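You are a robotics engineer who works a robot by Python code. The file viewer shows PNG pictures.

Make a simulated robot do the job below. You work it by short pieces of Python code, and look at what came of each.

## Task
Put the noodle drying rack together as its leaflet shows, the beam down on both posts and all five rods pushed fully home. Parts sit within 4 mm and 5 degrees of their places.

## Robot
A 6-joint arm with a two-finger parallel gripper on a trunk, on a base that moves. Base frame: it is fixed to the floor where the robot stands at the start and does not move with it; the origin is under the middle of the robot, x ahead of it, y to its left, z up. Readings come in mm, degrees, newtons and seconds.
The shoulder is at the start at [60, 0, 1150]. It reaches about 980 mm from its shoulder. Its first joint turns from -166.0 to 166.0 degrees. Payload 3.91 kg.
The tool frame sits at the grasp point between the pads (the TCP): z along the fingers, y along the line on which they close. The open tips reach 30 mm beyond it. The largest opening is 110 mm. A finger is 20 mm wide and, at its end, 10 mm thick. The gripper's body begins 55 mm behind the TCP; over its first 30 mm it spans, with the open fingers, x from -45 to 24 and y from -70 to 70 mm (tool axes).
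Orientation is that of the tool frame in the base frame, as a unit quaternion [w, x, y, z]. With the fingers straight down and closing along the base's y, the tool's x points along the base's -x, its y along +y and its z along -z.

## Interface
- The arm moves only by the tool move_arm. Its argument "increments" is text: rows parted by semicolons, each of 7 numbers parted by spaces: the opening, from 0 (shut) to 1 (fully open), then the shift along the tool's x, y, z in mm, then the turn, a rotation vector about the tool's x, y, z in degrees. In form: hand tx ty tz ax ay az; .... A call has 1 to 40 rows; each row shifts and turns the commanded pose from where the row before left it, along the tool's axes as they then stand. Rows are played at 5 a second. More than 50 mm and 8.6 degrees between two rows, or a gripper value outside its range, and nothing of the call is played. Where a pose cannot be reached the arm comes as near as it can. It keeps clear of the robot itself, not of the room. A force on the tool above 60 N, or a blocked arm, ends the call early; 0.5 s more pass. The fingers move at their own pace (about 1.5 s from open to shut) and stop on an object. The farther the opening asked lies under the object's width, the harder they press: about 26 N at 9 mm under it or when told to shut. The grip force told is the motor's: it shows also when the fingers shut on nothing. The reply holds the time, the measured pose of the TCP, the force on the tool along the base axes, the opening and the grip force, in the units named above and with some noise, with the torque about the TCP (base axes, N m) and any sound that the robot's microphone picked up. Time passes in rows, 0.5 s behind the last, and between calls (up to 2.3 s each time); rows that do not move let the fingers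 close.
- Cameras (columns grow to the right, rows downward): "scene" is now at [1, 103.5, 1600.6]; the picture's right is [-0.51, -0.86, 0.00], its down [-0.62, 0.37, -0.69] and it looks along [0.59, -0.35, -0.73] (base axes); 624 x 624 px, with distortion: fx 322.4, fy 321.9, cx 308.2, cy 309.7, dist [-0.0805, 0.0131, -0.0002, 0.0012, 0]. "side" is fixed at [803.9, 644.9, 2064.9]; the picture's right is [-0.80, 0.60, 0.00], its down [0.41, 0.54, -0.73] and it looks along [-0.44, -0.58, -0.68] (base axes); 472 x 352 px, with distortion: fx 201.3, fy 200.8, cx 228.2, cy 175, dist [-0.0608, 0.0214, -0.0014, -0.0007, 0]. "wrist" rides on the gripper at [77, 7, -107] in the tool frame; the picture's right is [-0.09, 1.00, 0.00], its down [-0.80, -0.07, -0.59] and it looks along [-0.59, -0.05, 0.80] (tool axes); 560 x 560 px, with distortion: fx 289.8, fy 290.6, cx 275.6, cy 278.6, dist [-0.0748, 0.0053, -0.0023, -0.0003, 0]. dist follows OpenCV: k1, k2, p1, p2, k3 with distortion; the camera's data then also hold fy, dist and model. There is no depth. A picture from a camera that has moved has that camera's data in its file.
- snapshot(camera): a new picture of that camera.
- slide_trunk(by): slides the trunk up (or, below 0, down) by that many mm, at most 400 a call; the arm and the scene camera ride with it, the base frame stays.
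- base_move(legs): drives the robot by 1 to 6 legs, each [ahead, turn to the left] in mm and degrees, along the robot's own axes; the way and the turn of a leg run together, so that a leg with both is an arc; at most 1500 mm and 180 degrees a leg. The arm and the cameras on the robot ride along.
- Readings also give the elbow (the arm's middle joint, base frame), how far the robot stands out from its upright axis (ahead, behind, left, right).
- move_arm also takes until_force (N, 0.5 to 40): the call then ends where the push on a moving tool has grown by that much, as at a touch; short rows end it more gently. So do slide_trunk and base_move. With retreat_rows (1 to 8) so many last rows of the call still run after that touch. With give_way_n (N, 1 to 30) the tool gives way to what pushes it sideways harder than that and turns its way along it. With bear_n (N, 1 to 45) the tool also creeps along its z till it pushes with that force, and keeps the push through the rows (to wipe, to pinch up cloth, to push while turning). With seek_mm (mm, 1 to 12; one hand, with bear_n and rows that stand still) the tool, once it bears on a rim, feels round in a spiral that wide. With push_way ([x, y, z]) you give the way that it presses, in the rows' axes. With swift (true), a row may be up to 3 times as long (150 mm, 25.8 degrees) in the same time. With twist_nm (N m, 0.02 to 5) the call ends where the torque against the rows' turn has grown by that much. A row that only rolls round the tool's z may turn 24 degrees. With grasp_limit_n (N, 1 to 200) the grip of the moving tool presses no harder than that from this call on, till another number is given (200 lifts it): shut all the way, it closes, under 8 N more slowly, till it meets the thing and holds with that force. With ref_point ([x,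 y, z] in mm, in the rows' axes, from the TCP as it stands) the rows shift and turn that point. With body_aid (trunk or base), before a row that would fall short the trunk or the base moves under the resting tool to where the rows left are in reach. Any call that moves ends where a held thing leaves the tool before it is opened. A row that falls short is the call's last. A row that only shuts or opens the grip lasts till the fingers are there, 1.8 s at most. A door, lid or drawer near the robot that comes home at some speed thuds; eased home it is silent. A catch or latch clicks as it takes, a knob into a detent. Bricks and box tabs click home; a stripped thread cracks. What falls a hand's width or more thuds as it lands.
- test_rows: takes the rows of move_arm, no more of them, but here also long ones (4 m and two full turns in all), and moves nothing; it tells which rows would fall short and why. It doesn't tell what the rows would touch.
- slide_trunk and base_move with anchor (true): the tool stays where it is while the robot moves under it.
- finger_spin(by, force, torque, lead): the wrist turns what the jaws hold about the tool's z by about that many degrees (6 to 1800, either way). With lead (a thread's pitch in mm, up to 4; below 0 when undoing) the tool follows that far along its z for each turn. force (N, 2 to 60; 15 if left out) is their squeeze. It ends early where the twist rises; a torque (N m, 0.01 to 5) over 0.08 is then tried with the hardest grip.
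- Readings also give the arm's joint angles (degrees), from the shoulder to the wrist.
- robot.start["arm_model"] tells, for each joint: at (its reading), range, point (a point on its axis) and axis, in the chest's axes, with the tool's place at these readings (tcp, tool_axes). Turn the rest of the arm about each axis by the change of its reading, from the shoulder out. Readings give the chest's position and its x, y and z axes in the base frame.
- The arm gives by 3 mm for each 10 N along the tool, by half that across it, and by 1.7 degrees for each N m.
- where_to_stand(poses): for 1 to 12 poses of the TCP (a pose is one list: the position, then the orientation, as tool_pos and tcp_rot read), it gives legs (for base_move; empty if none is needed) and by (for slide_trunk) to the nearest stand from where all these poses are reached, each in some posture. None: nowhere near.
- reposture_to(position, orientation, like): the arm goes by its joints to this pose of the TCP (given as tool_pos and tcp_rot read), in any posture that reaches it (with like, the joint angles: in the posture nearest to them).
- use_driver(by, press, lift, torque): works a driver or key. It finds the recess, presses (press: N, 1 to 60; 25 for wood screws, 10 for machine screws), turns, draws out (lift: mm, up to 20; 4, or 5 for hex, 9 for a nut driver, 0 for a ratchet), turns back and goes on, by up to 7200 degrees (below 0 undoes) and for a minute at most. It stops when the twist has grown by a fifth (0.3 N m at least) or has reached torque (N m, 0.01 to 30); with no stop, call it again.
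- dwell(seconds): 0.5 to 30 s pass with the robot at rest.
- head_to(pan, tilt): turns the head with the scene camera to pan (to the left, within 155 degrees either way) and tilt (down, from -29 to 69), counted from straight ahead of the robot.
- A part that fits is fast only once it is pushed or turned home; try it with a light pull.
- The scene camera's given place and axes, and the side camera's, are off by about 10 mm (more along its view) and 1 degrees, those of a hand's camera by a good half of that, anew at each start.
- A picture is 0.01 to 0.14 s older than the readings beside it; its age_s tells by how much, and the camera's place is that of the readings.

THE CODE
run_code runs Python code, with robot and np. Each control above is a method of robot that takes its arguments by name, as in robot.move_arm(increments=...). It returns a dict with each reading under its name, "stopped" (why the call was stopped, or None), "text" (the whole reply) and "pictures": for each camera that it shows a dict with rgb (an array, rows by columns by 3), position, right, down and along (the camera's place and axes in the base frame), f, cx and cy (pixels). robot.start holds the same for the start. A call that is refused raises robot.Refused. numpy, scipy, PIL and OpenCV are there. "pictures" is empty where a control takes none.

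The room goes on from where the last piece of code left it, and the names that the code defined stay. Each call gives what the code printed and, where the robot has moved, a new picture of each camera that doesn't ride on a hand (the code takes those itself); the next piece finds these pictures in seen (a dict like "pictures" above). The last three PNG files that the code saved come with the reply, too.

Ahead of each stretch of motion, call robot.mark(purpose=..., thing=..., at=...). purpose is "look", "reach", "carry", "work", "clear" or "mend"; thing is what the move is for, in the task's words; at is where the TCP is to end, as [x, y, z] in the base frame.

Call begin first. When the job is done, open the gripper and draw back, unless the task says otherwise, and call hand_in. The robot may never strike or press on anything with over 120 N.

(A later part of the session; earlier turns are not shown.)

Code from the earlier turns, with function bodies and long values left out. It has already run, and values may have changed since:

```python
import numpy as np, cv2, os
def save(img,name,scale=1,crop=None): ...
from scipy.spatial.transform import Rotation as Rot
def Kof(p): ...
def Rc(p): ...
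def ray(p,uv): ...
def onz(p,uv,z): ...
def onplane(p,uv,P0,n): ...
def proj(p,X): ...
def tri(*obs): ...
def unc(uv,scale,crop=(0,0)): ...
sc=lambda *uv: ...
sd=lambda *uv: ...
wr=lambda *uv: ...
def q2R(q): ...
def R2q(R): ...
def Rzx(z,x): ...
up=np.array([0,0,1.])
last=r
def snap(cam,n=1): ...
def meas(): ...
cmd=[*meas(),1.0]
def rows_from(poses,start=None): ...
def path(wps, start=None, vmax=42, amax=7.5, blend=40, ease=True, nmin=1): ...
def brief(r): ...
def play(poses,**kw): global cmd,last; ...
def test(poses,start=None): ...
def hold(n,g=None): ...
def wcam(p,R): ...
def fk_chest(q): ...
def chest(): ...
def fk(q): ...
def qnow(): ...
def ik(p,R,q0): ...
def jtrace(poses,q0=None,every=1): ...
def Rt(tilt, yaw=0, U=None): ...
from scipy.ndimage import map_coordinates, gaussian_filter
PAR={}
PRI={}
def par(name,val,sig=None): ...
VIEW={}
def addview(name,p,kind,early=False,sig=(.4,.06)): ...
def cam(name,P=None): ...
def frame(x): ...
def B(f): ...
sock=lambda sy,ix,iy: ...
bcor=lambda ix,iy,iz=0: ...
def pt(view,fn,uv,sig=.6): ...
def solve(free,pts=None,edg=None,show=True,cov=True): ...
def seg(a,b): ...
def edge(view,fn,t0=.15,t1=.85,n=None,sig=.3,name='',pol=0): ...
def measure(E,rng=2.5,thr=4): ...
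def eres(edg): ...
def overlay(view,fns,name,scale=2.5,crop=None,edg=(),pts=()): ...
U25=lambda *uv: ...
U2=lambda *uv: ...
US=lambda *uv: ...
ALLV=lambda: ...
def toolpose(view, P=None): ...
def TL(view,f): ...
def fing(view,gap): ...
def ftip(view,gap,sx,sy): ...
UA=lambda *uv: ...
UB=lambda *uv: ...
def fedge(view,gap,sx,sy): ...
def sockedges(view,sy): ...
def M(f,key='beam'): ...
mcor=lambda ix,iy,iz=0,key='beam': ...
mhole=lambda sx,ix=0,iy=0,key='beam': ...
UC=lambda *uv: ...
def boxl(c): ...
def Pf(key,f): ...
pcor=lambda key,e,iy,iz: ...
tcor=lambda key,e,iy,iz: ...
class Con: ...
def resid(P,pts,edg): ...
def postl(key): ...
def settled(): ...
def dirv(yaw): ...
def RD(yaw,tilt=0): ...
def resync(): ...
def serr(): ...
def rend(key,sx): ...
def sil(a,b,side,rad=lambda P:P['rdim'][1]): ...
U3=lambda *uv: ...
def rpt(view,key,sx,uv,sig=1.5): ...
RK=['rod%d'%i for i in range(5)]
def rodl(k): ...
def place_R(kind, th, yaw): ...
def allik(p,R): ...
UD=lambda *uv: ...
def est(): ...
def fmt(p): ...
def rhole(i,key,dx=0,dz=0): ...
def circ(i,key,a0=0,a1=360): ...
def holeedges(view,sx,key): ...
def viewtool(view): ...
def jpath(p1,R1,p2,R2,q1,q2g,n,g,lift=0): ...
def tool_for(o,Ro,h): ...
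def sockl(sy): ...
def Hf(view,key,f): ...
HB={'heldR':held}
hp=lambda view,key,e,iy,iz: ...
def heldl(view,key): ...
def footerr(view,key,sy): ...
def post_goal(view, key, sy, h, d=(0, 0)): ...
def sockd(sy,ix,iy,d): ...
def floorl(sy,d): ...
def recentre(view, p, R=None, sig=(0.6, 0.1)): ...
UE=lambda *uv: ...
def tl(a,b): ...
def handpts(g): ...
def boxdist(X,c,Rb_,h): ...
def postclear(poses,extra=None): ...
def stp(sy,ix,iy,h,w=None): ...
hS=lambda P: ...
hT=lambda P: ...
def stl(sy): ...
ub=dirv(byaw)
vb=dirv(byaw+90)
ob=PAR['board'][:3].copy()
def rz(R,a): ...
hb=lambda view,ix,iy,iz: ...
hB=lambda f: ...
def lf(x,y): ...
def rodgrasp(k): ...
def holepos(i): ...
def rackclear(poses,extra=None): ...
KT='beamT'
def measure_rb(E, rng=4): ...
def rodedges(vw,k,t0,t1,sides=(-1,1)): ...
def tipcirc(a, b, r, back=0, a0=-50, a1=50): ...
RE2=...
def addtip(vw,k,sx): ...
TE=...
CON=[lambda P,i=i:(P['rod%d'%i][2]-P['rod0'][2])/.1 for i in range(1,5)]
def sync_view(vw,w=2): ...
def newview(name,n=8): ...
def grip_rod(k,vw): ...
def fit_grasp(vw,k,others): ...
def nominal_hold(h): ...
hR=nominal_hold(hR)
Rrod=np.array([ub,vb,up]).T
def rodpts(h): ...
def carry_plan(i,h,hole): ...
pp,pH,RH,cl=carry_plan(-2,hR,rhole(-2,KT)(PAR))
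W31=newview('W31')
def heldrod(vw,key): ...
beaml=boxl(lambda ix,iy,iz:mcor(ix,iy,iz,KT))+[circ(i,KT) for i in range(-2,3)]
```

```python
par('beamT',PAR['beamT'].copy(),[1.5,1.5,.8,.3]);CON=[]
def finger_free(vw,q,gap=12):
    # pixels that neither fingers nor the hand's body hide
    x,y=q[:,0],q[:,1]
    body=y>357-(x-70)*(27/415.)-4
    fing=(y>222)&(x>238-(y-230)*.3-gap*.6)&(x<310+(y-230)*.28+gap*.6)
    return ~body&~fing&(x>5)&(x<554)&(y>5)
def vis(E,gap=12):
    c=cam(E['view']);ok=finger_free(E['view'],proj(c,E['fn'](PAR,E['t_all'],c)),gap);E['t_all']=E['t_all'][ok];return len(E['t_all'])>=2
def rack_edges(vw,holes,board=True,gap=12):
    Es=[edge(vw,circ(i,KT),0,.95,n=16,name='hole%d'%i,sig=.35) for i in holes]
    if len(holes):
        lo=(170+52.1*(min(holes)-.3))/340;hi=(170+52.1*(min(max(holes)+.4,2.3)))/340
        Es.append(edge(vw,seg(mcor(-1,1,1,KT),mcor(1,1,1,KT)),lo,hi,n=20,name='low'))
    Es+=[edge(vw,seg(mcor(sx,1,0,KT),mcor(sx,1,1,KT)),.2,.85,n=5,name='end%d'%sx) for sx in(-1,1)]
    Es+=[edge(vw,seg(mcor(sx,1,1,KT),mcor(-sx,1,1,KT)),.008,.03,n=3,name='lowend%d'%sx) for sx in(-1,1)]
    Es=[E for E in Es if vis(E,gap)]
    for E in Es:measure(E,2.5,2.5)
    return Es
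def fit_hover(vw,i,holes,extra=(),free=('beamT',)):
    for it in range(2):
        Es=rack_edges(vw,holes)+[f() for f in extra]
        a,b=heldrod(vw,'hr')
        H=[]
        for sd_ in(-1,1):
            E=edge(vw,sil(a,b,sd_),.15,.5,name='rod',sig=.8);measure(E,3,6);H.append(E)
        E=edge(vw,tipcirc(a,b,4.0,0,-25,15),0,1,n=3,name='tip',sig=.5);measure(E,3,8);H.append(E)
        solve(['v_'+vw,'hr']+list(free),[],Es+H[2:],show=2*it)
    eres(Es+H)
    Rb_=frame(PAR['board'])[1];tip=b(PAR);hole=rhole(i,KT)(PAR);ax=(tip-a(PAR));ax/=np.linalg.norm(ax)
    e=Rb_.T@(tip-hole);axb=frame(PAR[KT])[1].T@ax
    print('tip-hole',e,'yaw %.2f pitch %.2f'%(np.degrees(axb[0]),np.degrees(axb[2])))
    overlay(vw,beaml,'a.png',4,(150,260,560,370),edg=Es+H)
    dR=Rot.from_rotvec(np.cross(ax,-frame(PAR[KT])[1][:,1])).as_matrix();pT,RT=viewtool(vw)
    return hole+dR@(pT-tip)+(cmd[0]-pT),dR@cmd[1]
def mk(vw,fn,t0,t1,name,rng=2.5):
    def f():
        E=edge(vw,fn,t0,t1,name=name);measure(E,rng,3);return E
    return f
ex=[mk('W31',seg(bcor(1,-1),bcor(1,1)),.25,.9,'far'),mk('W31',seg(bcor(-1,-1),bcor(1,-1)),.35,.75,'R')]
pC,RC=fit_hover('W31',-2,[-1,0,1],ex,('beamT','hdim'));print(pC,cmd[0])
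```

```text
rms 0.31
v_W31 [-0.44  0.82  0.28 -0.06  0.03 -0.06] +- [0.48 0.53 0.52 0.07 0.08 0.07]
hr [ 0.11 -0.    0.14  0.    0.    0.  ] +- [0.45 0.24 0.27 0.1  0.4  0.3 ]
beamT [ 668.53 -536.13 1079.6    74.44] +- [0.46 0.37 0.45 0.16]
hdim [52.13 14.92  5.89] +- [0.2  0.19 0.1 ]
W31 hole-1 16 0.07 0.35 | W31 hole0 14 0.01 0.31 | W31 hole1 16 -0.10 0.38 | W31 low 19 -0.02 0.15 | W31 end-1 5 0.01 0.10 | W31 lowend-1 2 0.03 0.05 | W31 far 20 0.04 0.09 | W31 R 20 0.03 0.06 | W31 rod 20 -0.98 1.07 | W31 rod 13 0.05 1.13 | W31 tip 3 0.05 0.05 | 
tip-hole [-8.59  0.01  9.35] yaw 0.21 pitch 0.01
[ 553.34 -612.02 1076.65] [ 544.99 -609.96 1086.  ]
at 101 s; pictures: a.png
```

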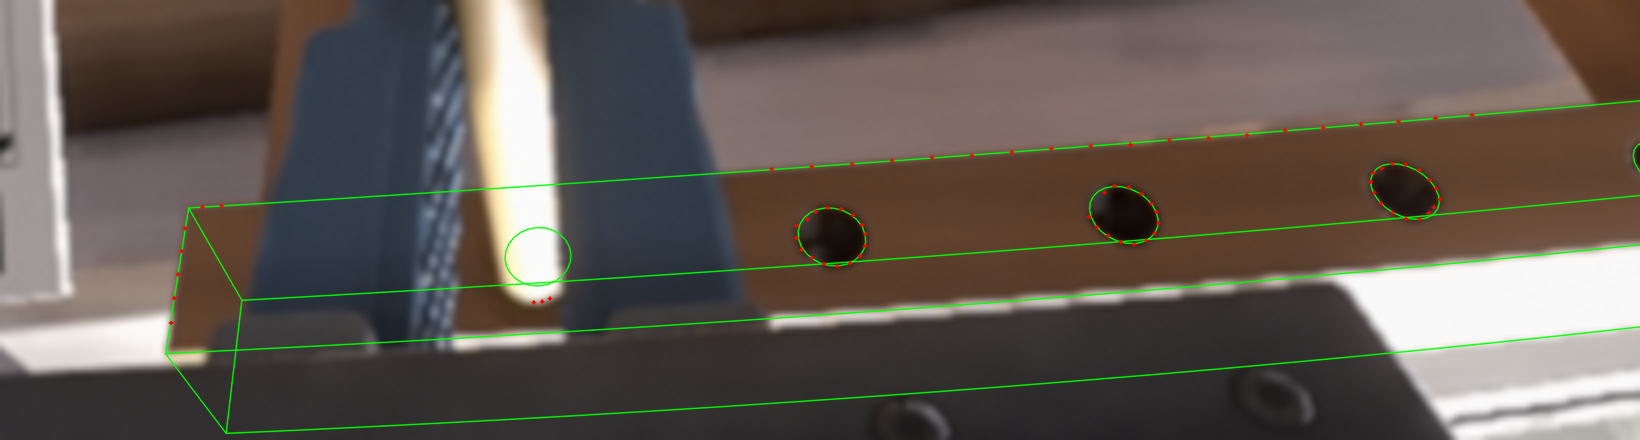

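```python
robot.mark(purpose='work',thing='first rod',at=fmt(pC+ub*29))
play([(pC-ub*6.5+up*3.5,RC,0),(pC-ub*4.5,RC,0)]+[(pC+ub*d,RC,0) for d in(-2.5,-1,.5,2,3.5,5,7,9,11)],until_force=3)
serr()
def look_insert(name,i,holes):
    newview(name);par('beamM',PAR['beamT'].copy(),[8,1.5,.5,1.5])
    global KT
    KT='beamM'
    try:
        for it in range(3):
            Es=rack_edges(name,holes)
            if it==0:
                for E in Es:measure(E,5,2.5)
            solve(['v_'+name,'beamM'],[],Es,show=0)
        a,b=heldrod(name,'hr');Rb_=frame(PAR['board'])[1]
        print('beam moved',Rb_.T@(rhole(i,'beamM')(PAR)-rhole(i,'beamT')(PAR)),'yaw',(PAR['beamM'][3]-PAR['beamT'][3]).round(2),'tip-hole',Rb_.T@(b(PAR)-rhole(i,'beamM')(PAR)));eres(Es)
        overlay(name,boxl(lambda ix,iy,iz:mcor(ix,iy,iz,'beamM'))+[circ(j,'beamM') for j in range(-2,3)]+boxl(bcor)+[sil(a,b,sd_) for sd_ in(-1,1)],'a.png',2.5,edg=Es)
    finally: KT='beamT'
look_insert('W32',-2,[-1,0,1])
save(VIEW['W32']['p']['rgb'],'b.png',6,(170,270,450,370))
```

```text
t 103.8 pos [561.5, -614.8, 1077.1] F [-1.8, 0.8, 1.1] T [0.01, -0.01, 0.0] gap 11.0 grip 25.7 J [35.0, 30.1, 0.0, 98.6, 12.5, 39.0, -40.9] stop stopped in row 11: the force on the tool changed by as much as was asked; the commanded pose now lies on the row's line, as far along as the tool got
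   > joints allow a turn about the tool's z of: [210.0, -130.0]
   > stopped in row 11: the force on the tool changed by as much as was asked; the commanded pose now lies on the row's line, as far along as the tool got
settled [ 561.98 -614.77 1076.82] off [ 0.48  0.03 -0.28] [ 0.04 -0.02 -0.02]
beam moved [ 5.89  0.74 -0.08] yaw 0.27 tip-hole [ 0.78 -0.52 -0.58]
W32 hole-1 16 0.12 0.51 | W32 hole0 14 -0.04 0.51 | W32 hole1 16 -0.26 0.77 | W32 low 19 0.09 0.12 | W32 end-1 4 -0.00 0.19 | W32 lowend-1 2 0.01 0.10 |
at 104 s; pictures: scene, side, a.png, b.png
```

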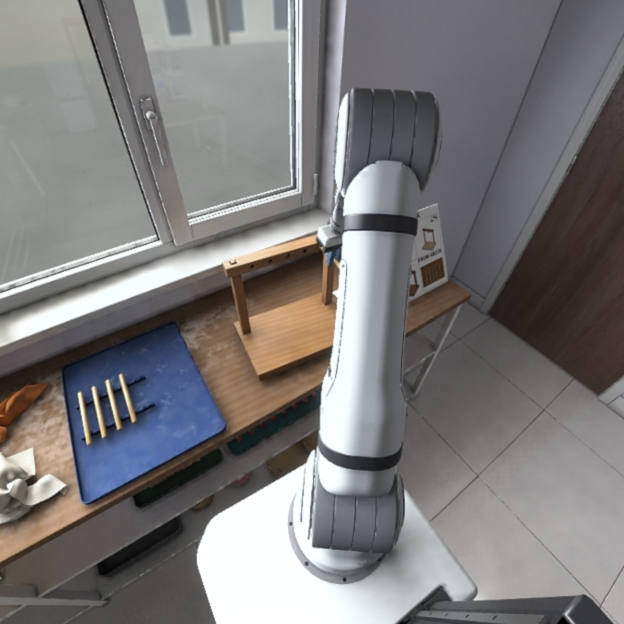

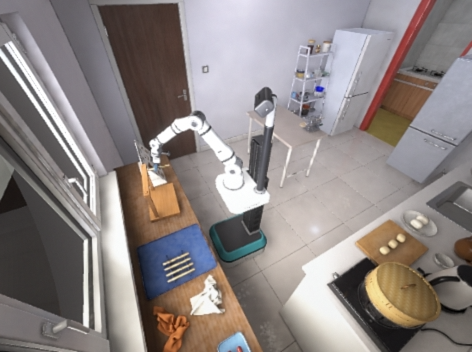

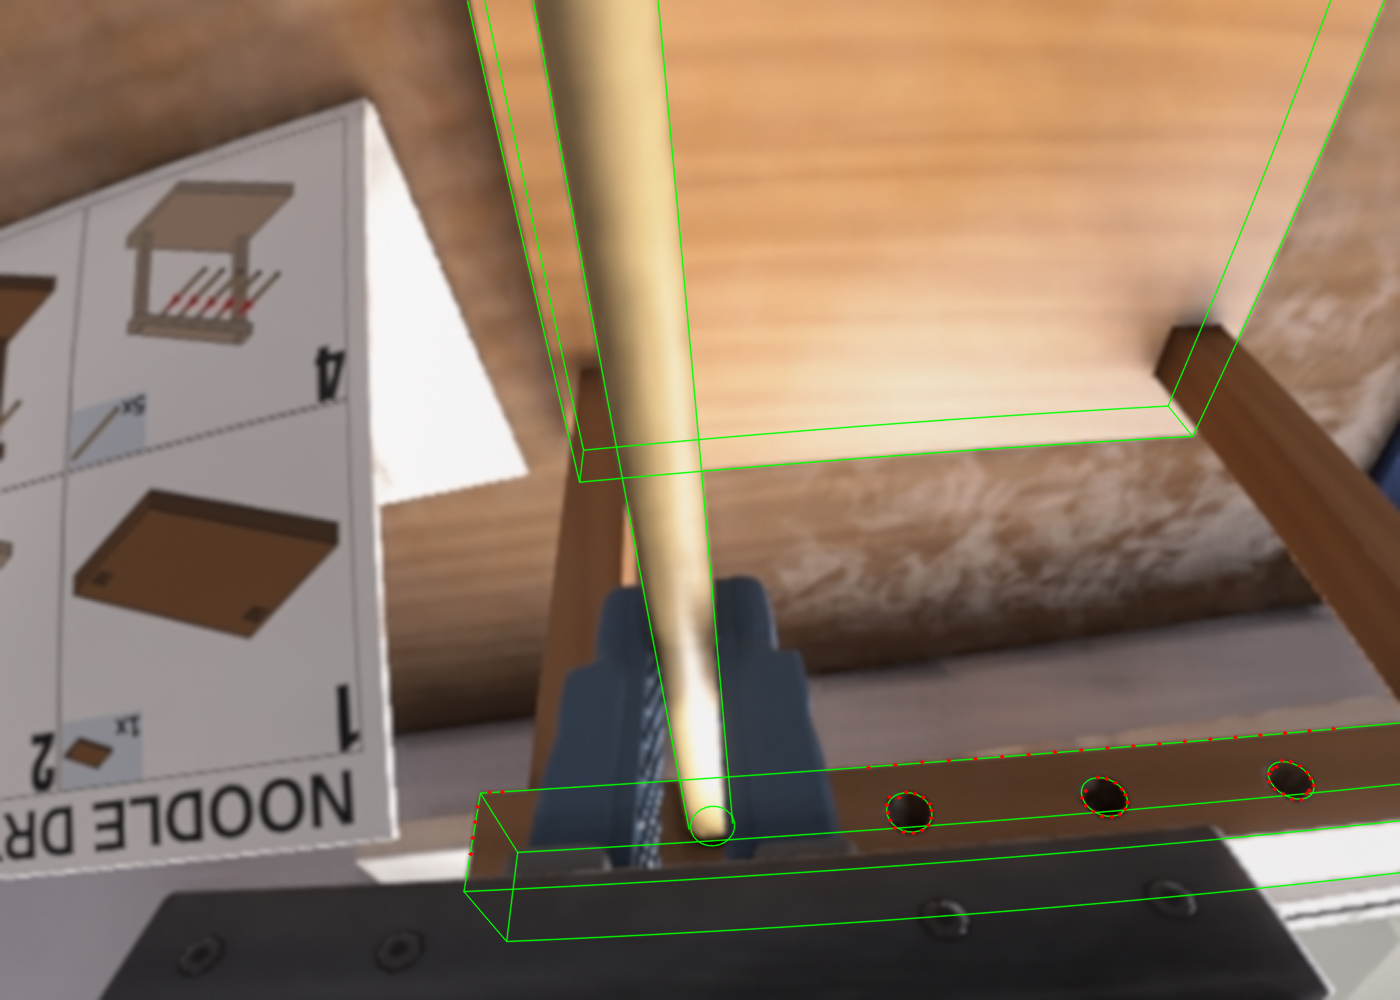

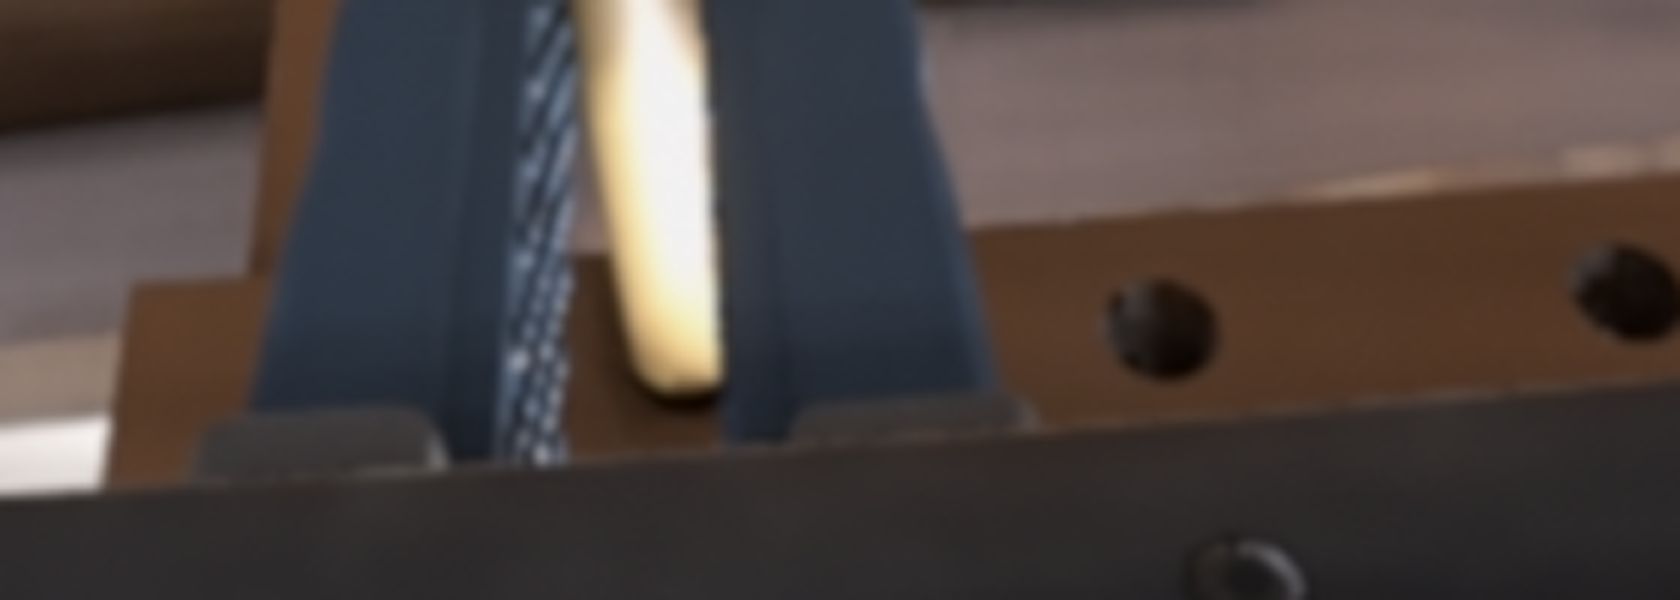

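```python
cmd[0],cmd[1]=est();c0=cmd[0].copy();R0=cmd[1].copy();d=up*.8+vb*.4
play([(c0+d*.5,R0,0),(c0+d,R0,0)]+[(c0+d+ub*x,R0,0) for x in(.5,1.5,3,4.5,6,8,10)],until_force=4)
serr()
look_insert('W33',-2,[-1,0,1])
save(VIEW['W33']['p']['rgb'],'b.png',6,(170,270,450,370))
```

```text
t 105.9 pos [563.4, -613.5, 1078.3] F [-1.8, 0.1, 2.3] T [-0.02, -0.1, -0.01] gap 11.0 grip 26.1 J [34.8, 30.2, 0.0, 98.3, 12.6, 39.0, -40.8] stop stopped in row 8: the force on the tool changed by as much as was asked; the commanded pose now lies on the row's line, as far along as the tool got
   > joints allow a turn about the tool's z of: [210.0, -130.0]
   > stopped in row 8: the force on the tool changed by as much as was asked; the commanded pose now lies on the row's line, as far along as the tool got
settled [ 564.22 -614.82 1078.11] off [ 0.82 -1.32 -0.19] [-0.15 -0.03 -0.09]
beam moved [6.49 1.06 0.13] yaw 0.41 tip-hole [2.02 0.24 0.38]
W33 hole-1 15 0.26 0.27 | W33 hole0 16 0.20 0.19 | W33 hole1 13 -0.06 0.47 | W33 low 19 0.02 0.15 | W33 end-1 4 0.01 0.13 | W33 lowend-1 3 0.04 0.05 |
at 106 s; pictures: scene, side, a.png, b.png
```

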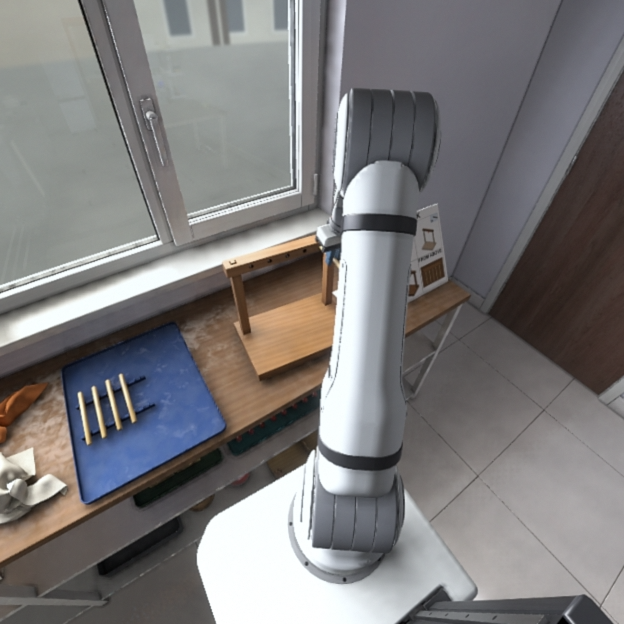

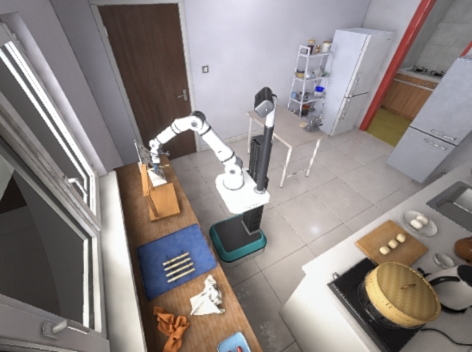

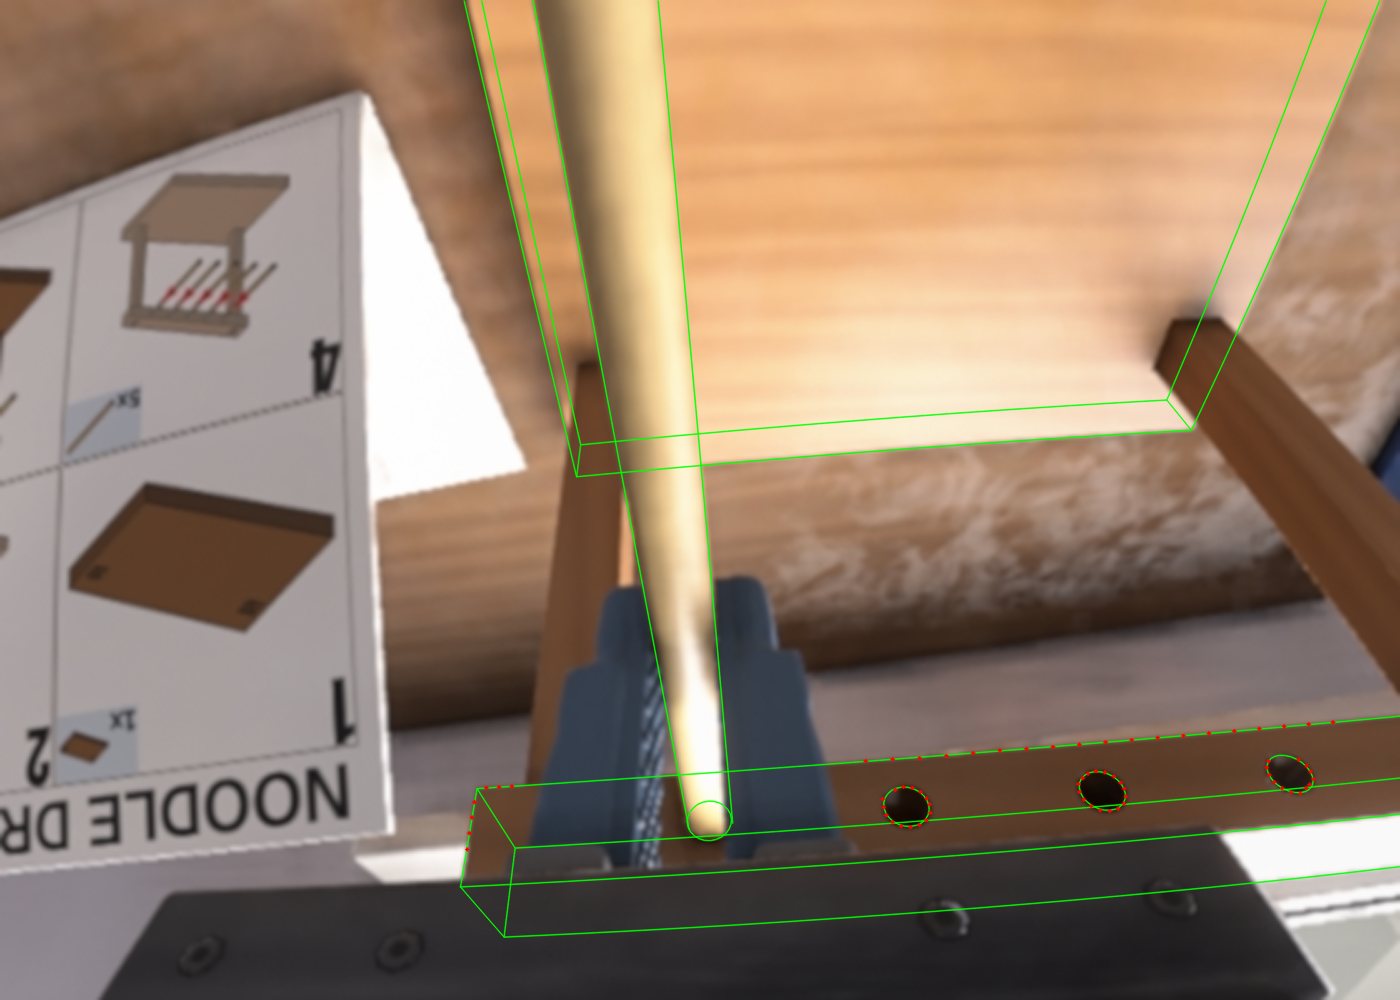

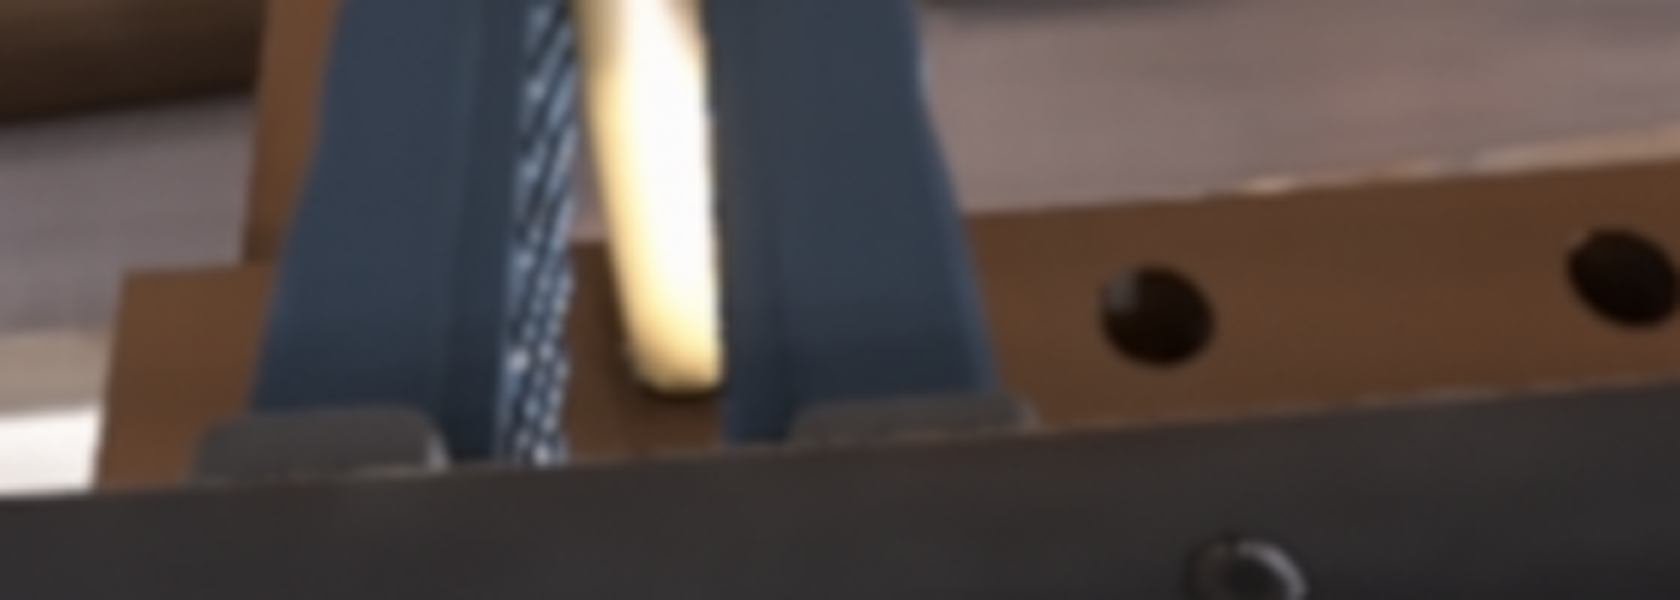

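```python
def feel(t=0.8):
    global last
    r=robot.dwell(seconds=t);last=r;Rb_=frame(PAR['board'])[1]
    mf=r.get('mean force',r['ft_force']);print('F board',Rb_.T@np.array(mf),'T',Rb_.T@np.array(r['torque']),'pos',r['tool_pos']);return Rb_.T@np.array(mf)
feel(1.0);print(last['text'])
save(VIEW['W19']['p']['rgb'],'b.png',12,(410,15,490,85))
```

```text
F board [-2.36 -0.45  2.29] T [ 0.01 -0.11 -0.03] pos [563.4, -613.5, 1078.4]
time: 106.9
tool_pos: [563.4, -613.5, 1078.4]
tcp_rot: [0.132, 0.132, 0.982, -0.019]
ft_force: [-2.7, 0.6, 1.7]
mean force: [-2.39, 0.2, 2.29]
torque: [-0.02, -0.11, -0.03]
finger_gap: 11.0
grip_force: 25.8
joint angles: [34.8, 30.2, 0.0, 98.3, 12.5, 39.0, -40.8]
elbow: [299.0, -369.6, 1476.0]
trunk travel left (down, up): [-575.0, 35.0]
robot x, y, heading: [79.5, -185.4, -12.7]
stands out: [591.0, 260.0, 263.0, 372.0]
chest position: [81.6, -187.5, 1149.3]
chest axes: [[0.9771, -0.2128, 0.0004], [0.2128, 0.9771, -0.0001], [-0.0003, 0.0001, 1.0]]
head pan, tilt: [-31.0, 46.6]
at 107 s; pictures: scene, side, b.png
```

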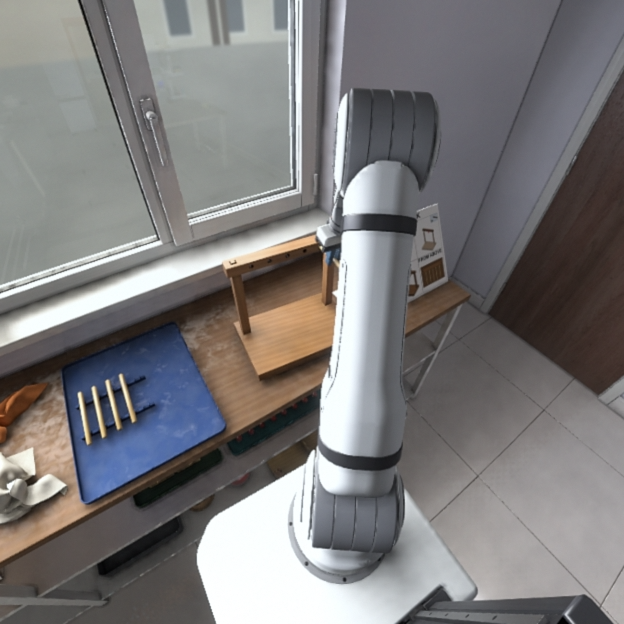

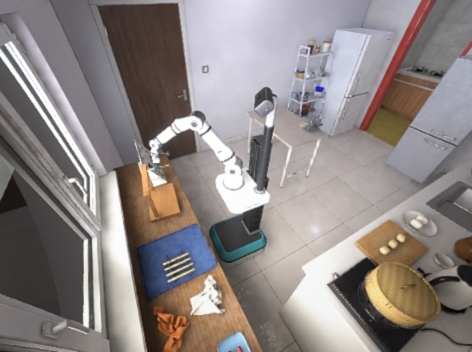

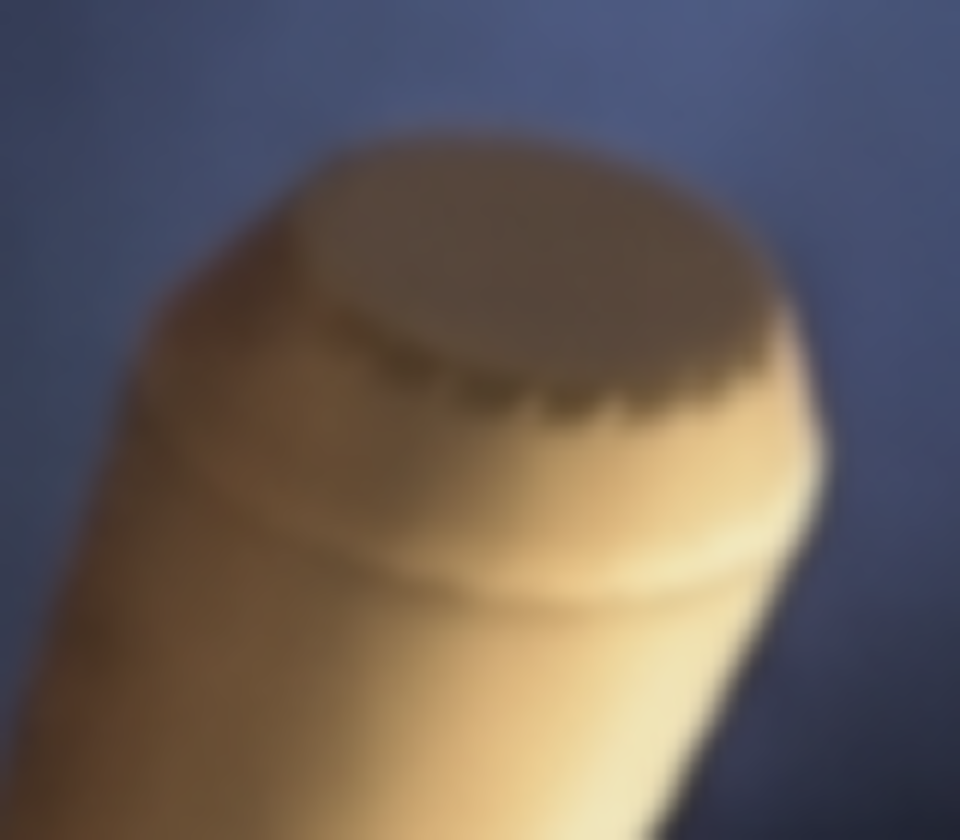

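```python
cmd[0],cmd[1]=est();c0=cmd[0].copy();R0=cmd[1].copy();d=up*1.4-vb*.2
play([(c0+d*.5,R0,0),(c0+d,R0,0)]+[(c0+d+ub*x,R0,0) for x in(.5,1.5,3,4.5,6,8,8,8,8)],until_force=4)
serr()
look_insert('W34',-2,[-1,0,1])
save(VIEW['W34']['p']['rgb'],'b.png',6,(170,270,450,370))
```

```text
t 109.2 pos [571.2, -618.0, 1079.6] F [-0.5, 1.0, 3.4] T [-0.03, -0.13, 0.03] gap 11.0 grip 26.2 J [34.5, 31.0, 0.0, 96.9, 12.3, 39.5, -40.2] stop None
   > mean force: [-1.0, 0.44, 2.18]
   > joints allow a turn about the tool's z of: [210.0, -130.0]
   err [-0.21 -1.5  -0.06] [-0.07 -0.08  0.14]
settled [ 572.42 -617.03 1078.79] off [ 1.   -0.53 -0.87] [-0.05 -0.07 -0.01]
beam moved [4.9  0.37 0.38] yaw 0.24 tip-hole [12.16  0.01  0.79]
W34 hole-1 16 0.32 0.16 | W34 hole0 13 0.33 0.16 | W34 hole1 15 0.08 0.47 | W34 low 20 -0.01 0.09 | W34 end-1 5 0.02 0.17 | W34 lowend-1 3 0.01 0.08 |
at 109 s; pictures: scene, side, a.png, b.png
```

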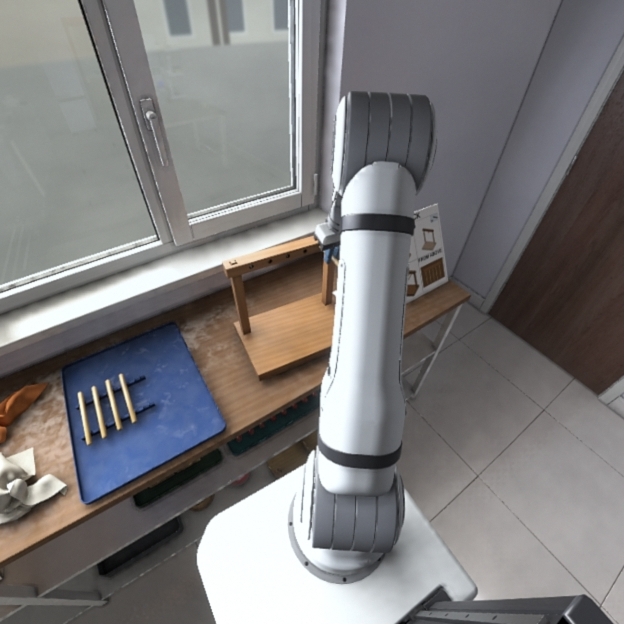

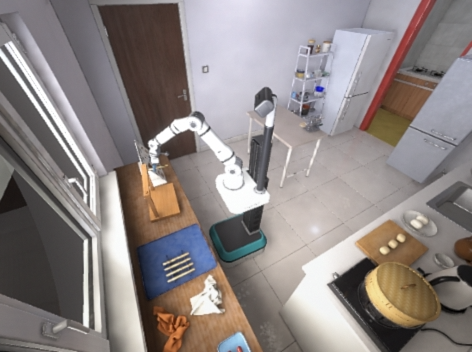

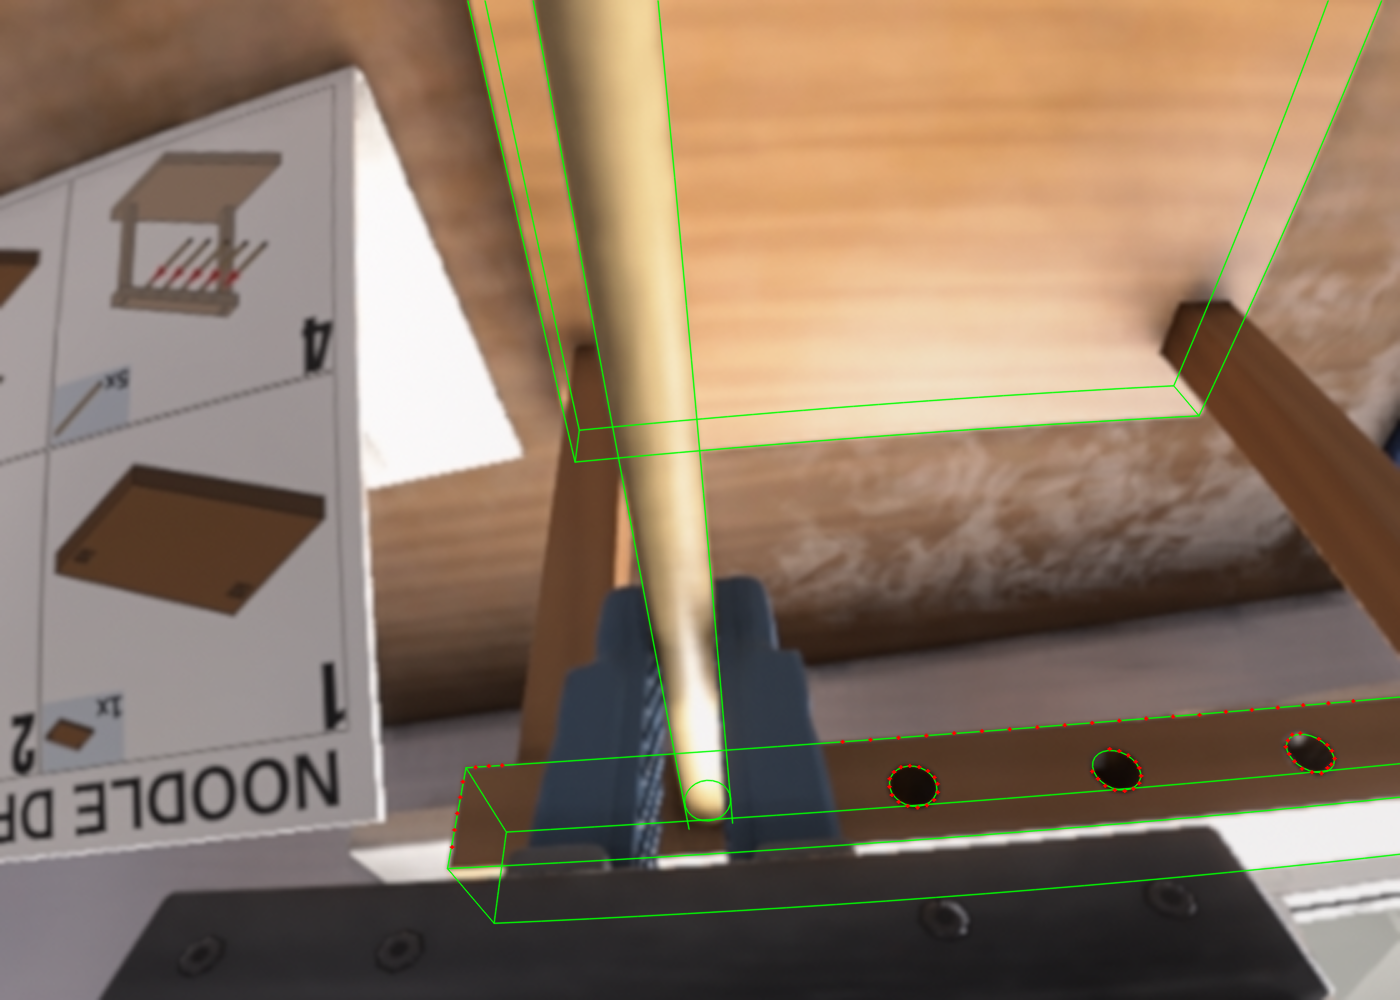

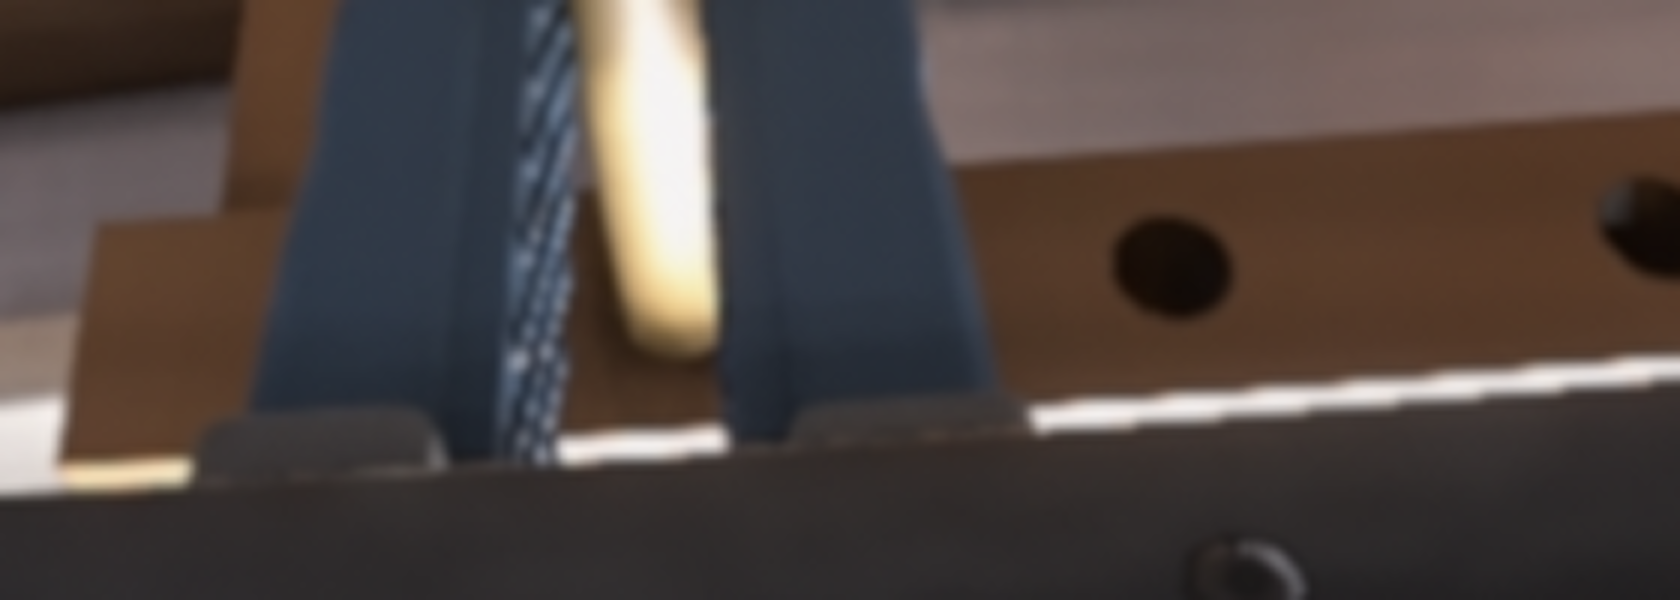

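```python
c0=cmd[0].copy();R0=cmd[1].copy();d=up*.9
play([(c0+d+ub*.5,R0,0)]+[(c0+d+ub*x,R0,0) for x in(3,6,9,12,14,16,17.5,19,20.5,22,23.5,25,26.5,28)],until_force=5)
serr()
look_insert('W35',-2,[-1,0,1])
save(VIEW['W35']['p']['rgb'],'b.png',6,(170,250,450,370))
```

```text
t 112.4 pos [591.4, -623.6, 1080.0] F [-3.1, 0.7, 0.3] T [0.03, 0.09, 0.02] gap 11.0 grip 26.3 J [33.3, 33.3, 0.0, 92.6, 11.1, 41.6, -37.8] stop stopped in row 13: the force on the tool changed by as much as was asked; the commanded pose now lies on the row's line, as far along as the tool got
   > joints allow a turn about the tool's z of: [210.0, -130.0]
   > stopped in row 13: the force on the tool changed by as much as was asked; the commanded pose now lies on the row's line, as far along as the tool got
settled [ 590.1  -621.59 1078.44] off [-1.3   2.01 -1.56] [-0.1   0.01  0.06]
beam moved [-4.78 -1.65  1.04] yaw 0.3 tip-hole [41.32  2.06 -1.21]
W35 hole-1 4 0.39 0.80 | W35 hole0 1 -1.52 0.00 | W35 hole1 4 0.70 1.43 | W35 low 1 0.19 0.00 | W35 end-1 1 0.18 0.00 | W35 lowend-1 3 -0.04 0.28 |
at 112 s; pictures: scene, side, a.png, b.png
```

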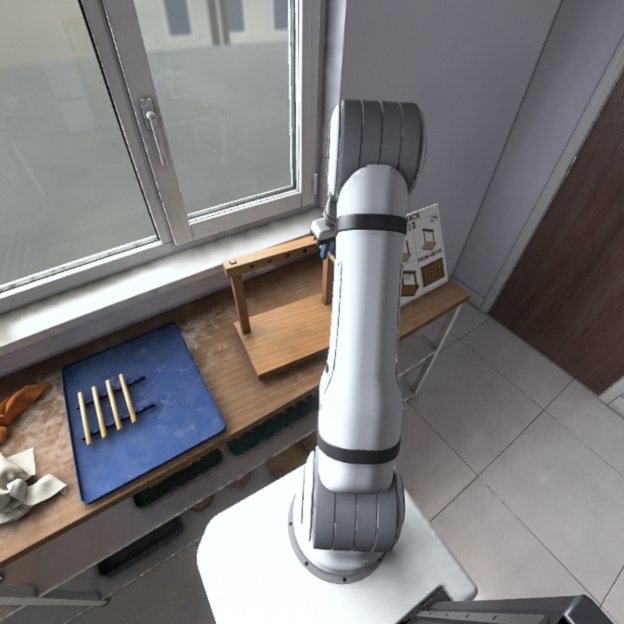

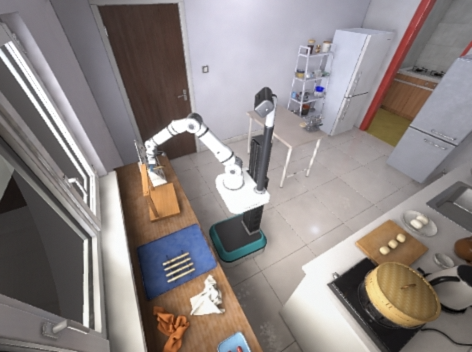

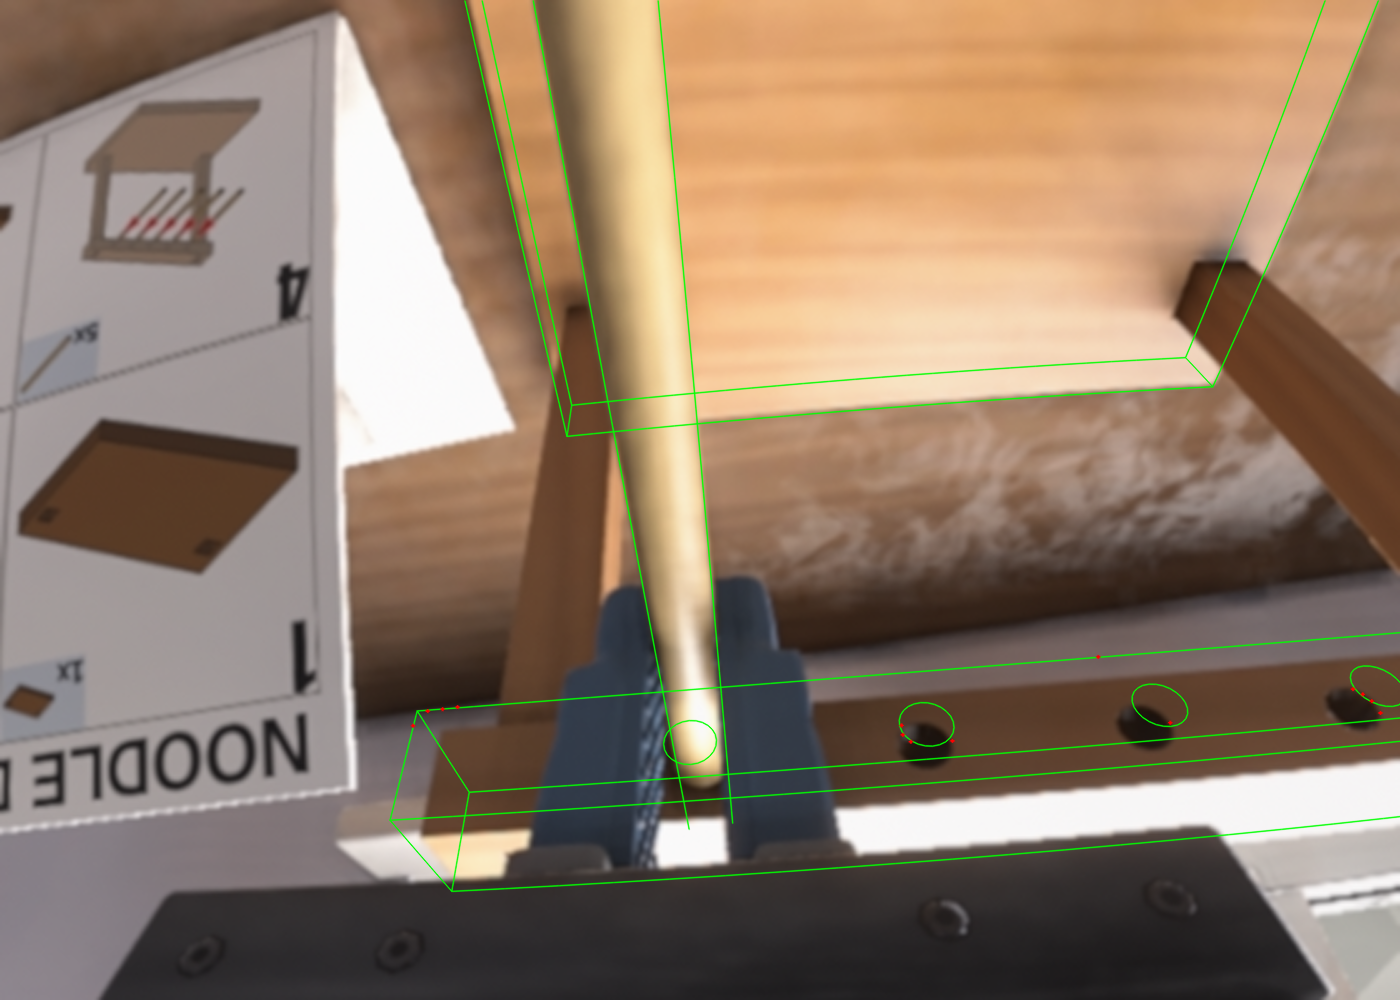

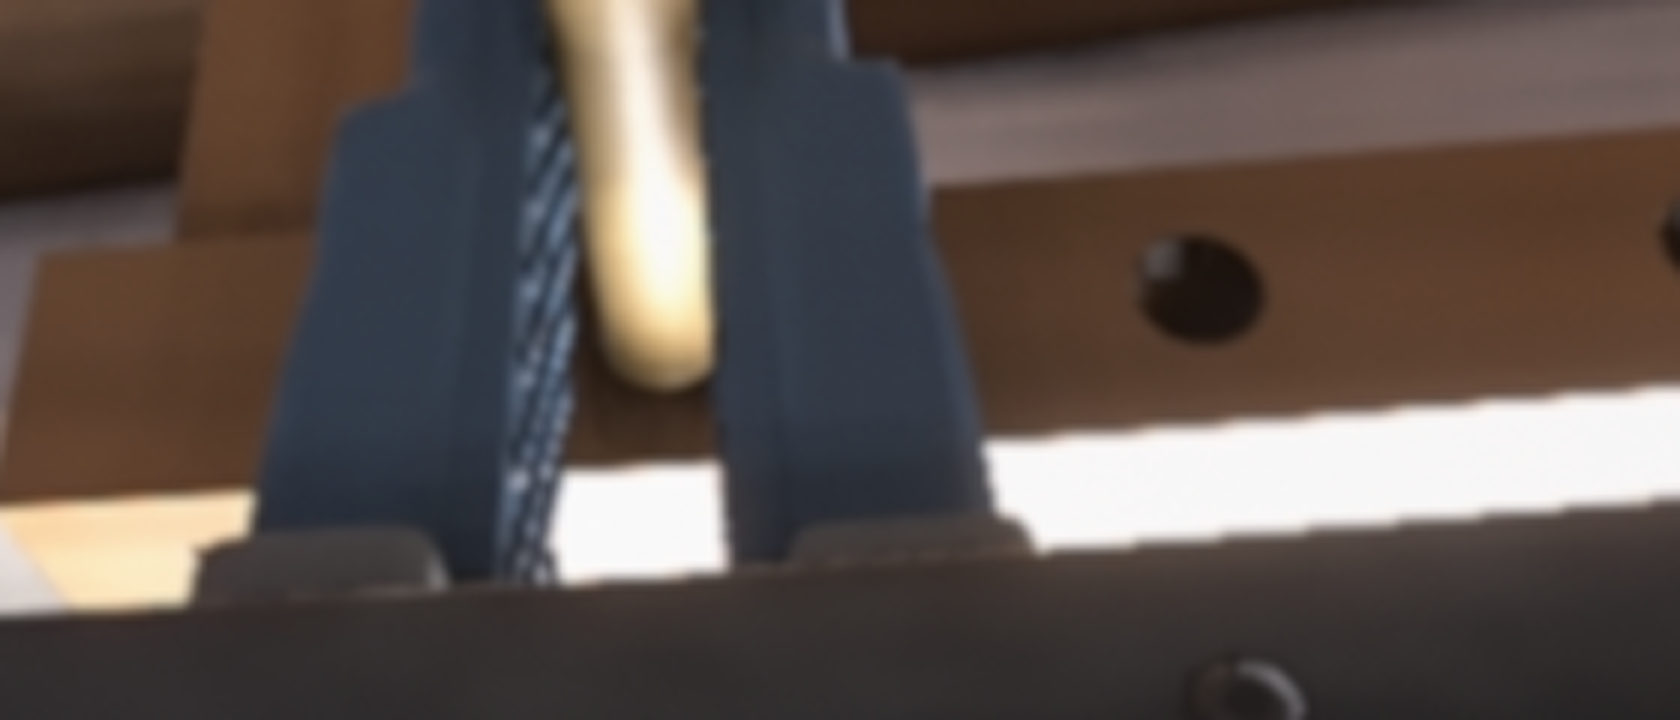

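```python
def look_insert(name,i,holes,guess=5,new=True,gap=12,far=(.25,.9)):
    global KT
    if new:newview(name)
    else:PAR['v_'+name]=PRI['v_'+name][0].copy()
    b0=PAR['beamT'].copy();b0[:3]+=ub*guess+up*guess*.1;par('beamM',b0,[8,8,.5,1.])
    CON.append(lambda P:((P['beamM'][:3]-P['beamT'][:3])@vb)/1.)
    KT='beamM'
    try:
        for it in range(3):
            Es=rack_edges(name,holes,gap=gap)
            if it==0:
                for E in Es:measure(E,5,4)
            E=edge(name,seg(bcor(1,-1),bcor(1,1)),*far,name='far');measure(E,3,3)
            solve(['v_'+name,'beamM'],[],Es+[E],show=0)
        a,b=heldrod(name,'hr');Rb_=frame(PAR['board'])[1]
        e=Rb_.T@(b(PAR)-rhole(i,'beamM')(PAR));mv=Rb_.T@(rhole(i,'beamM')(PAR)-rhole(i,'beamT')(PAR))
        print('beam moved',mv,'yaw',(PAR['beamM'][3]-PAR['beamT'][3]).round(2),'tip-hole',e,'view',PAR['v_'+name]-PRI['v_'+name][0]);eres(Es+[E])
        overlay(name,boxl(lambda ix,iy,iz:mcor(ix,iy,iz,'beamM'))+[circ(j,'beamM') for j in range(-2,3)]+boxl(bcor)+[sil(a,b,sd_) for sd_ in(-1,1)],'a.png',2.5,edg=Es)
    finally: KT='beamT';CON.pop()
    return mv,e
look_insert('W35',-2,[-1,0,1],7,False)
look_insert('W34',-2,[-1,0,1],5,False)
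look_insert('W35',-2,[-1,0,1],7,False)
```

```text
beam moved [6.67 0.03 0.75] yaw 0.41 tip-hole [30.26  0.23  0.67] view [-0.05  0.09  0.11 -0.06  0.02  0.  ]
W35 hole-1 14 0.42 0.35 | W35 hole0 16 0.47 0.23 | W35 hole1 16 0.19 0.24 | W35 low 19 0.13 0.04 | W35 end-1 5 -0.01 0.15 | W35 lowend-1 3 0.04 0.05 | W35 far 20 0.02 0.16 | 
beam moved [4.77 0.15 0.62] yaw 0.22 tip-hole [12.17 -0.    0.76] view [-0.1  -0.34  0.05  0.04  0.02  0.02]
W34 hole-1 16 0.32 0.11 | W34 hole0 14 0.12 0.73 | W34 hole1 13 -0.02 0.51 | W34 low 20 0.05 0.10 | W34 end-1 5 0.01 0.17 | W34 lowend-1 3 0.00 0.05 | W34 far 20 -0.02 0.11 | 
beam moved [6.67 0.03 0.75] yaw 0.41 tip-hole [30.26  0.23  0.67] view [-0.05  0.09  0.11 -0.06  0.02  0.  ]
W35 hole-1 14 0.42 0.35 | W35 hole0 16 0.47 0.23 | W35 hole1 16 0.19 0.24 | W35 low 19 0.13 0.04 | W35 end-1 5 -0.01 0.15 | W35 lowend-1 3 0.04 0.05 | W35 far 20 0.02 0.16 |
at 112 s; pictures: a.png
```

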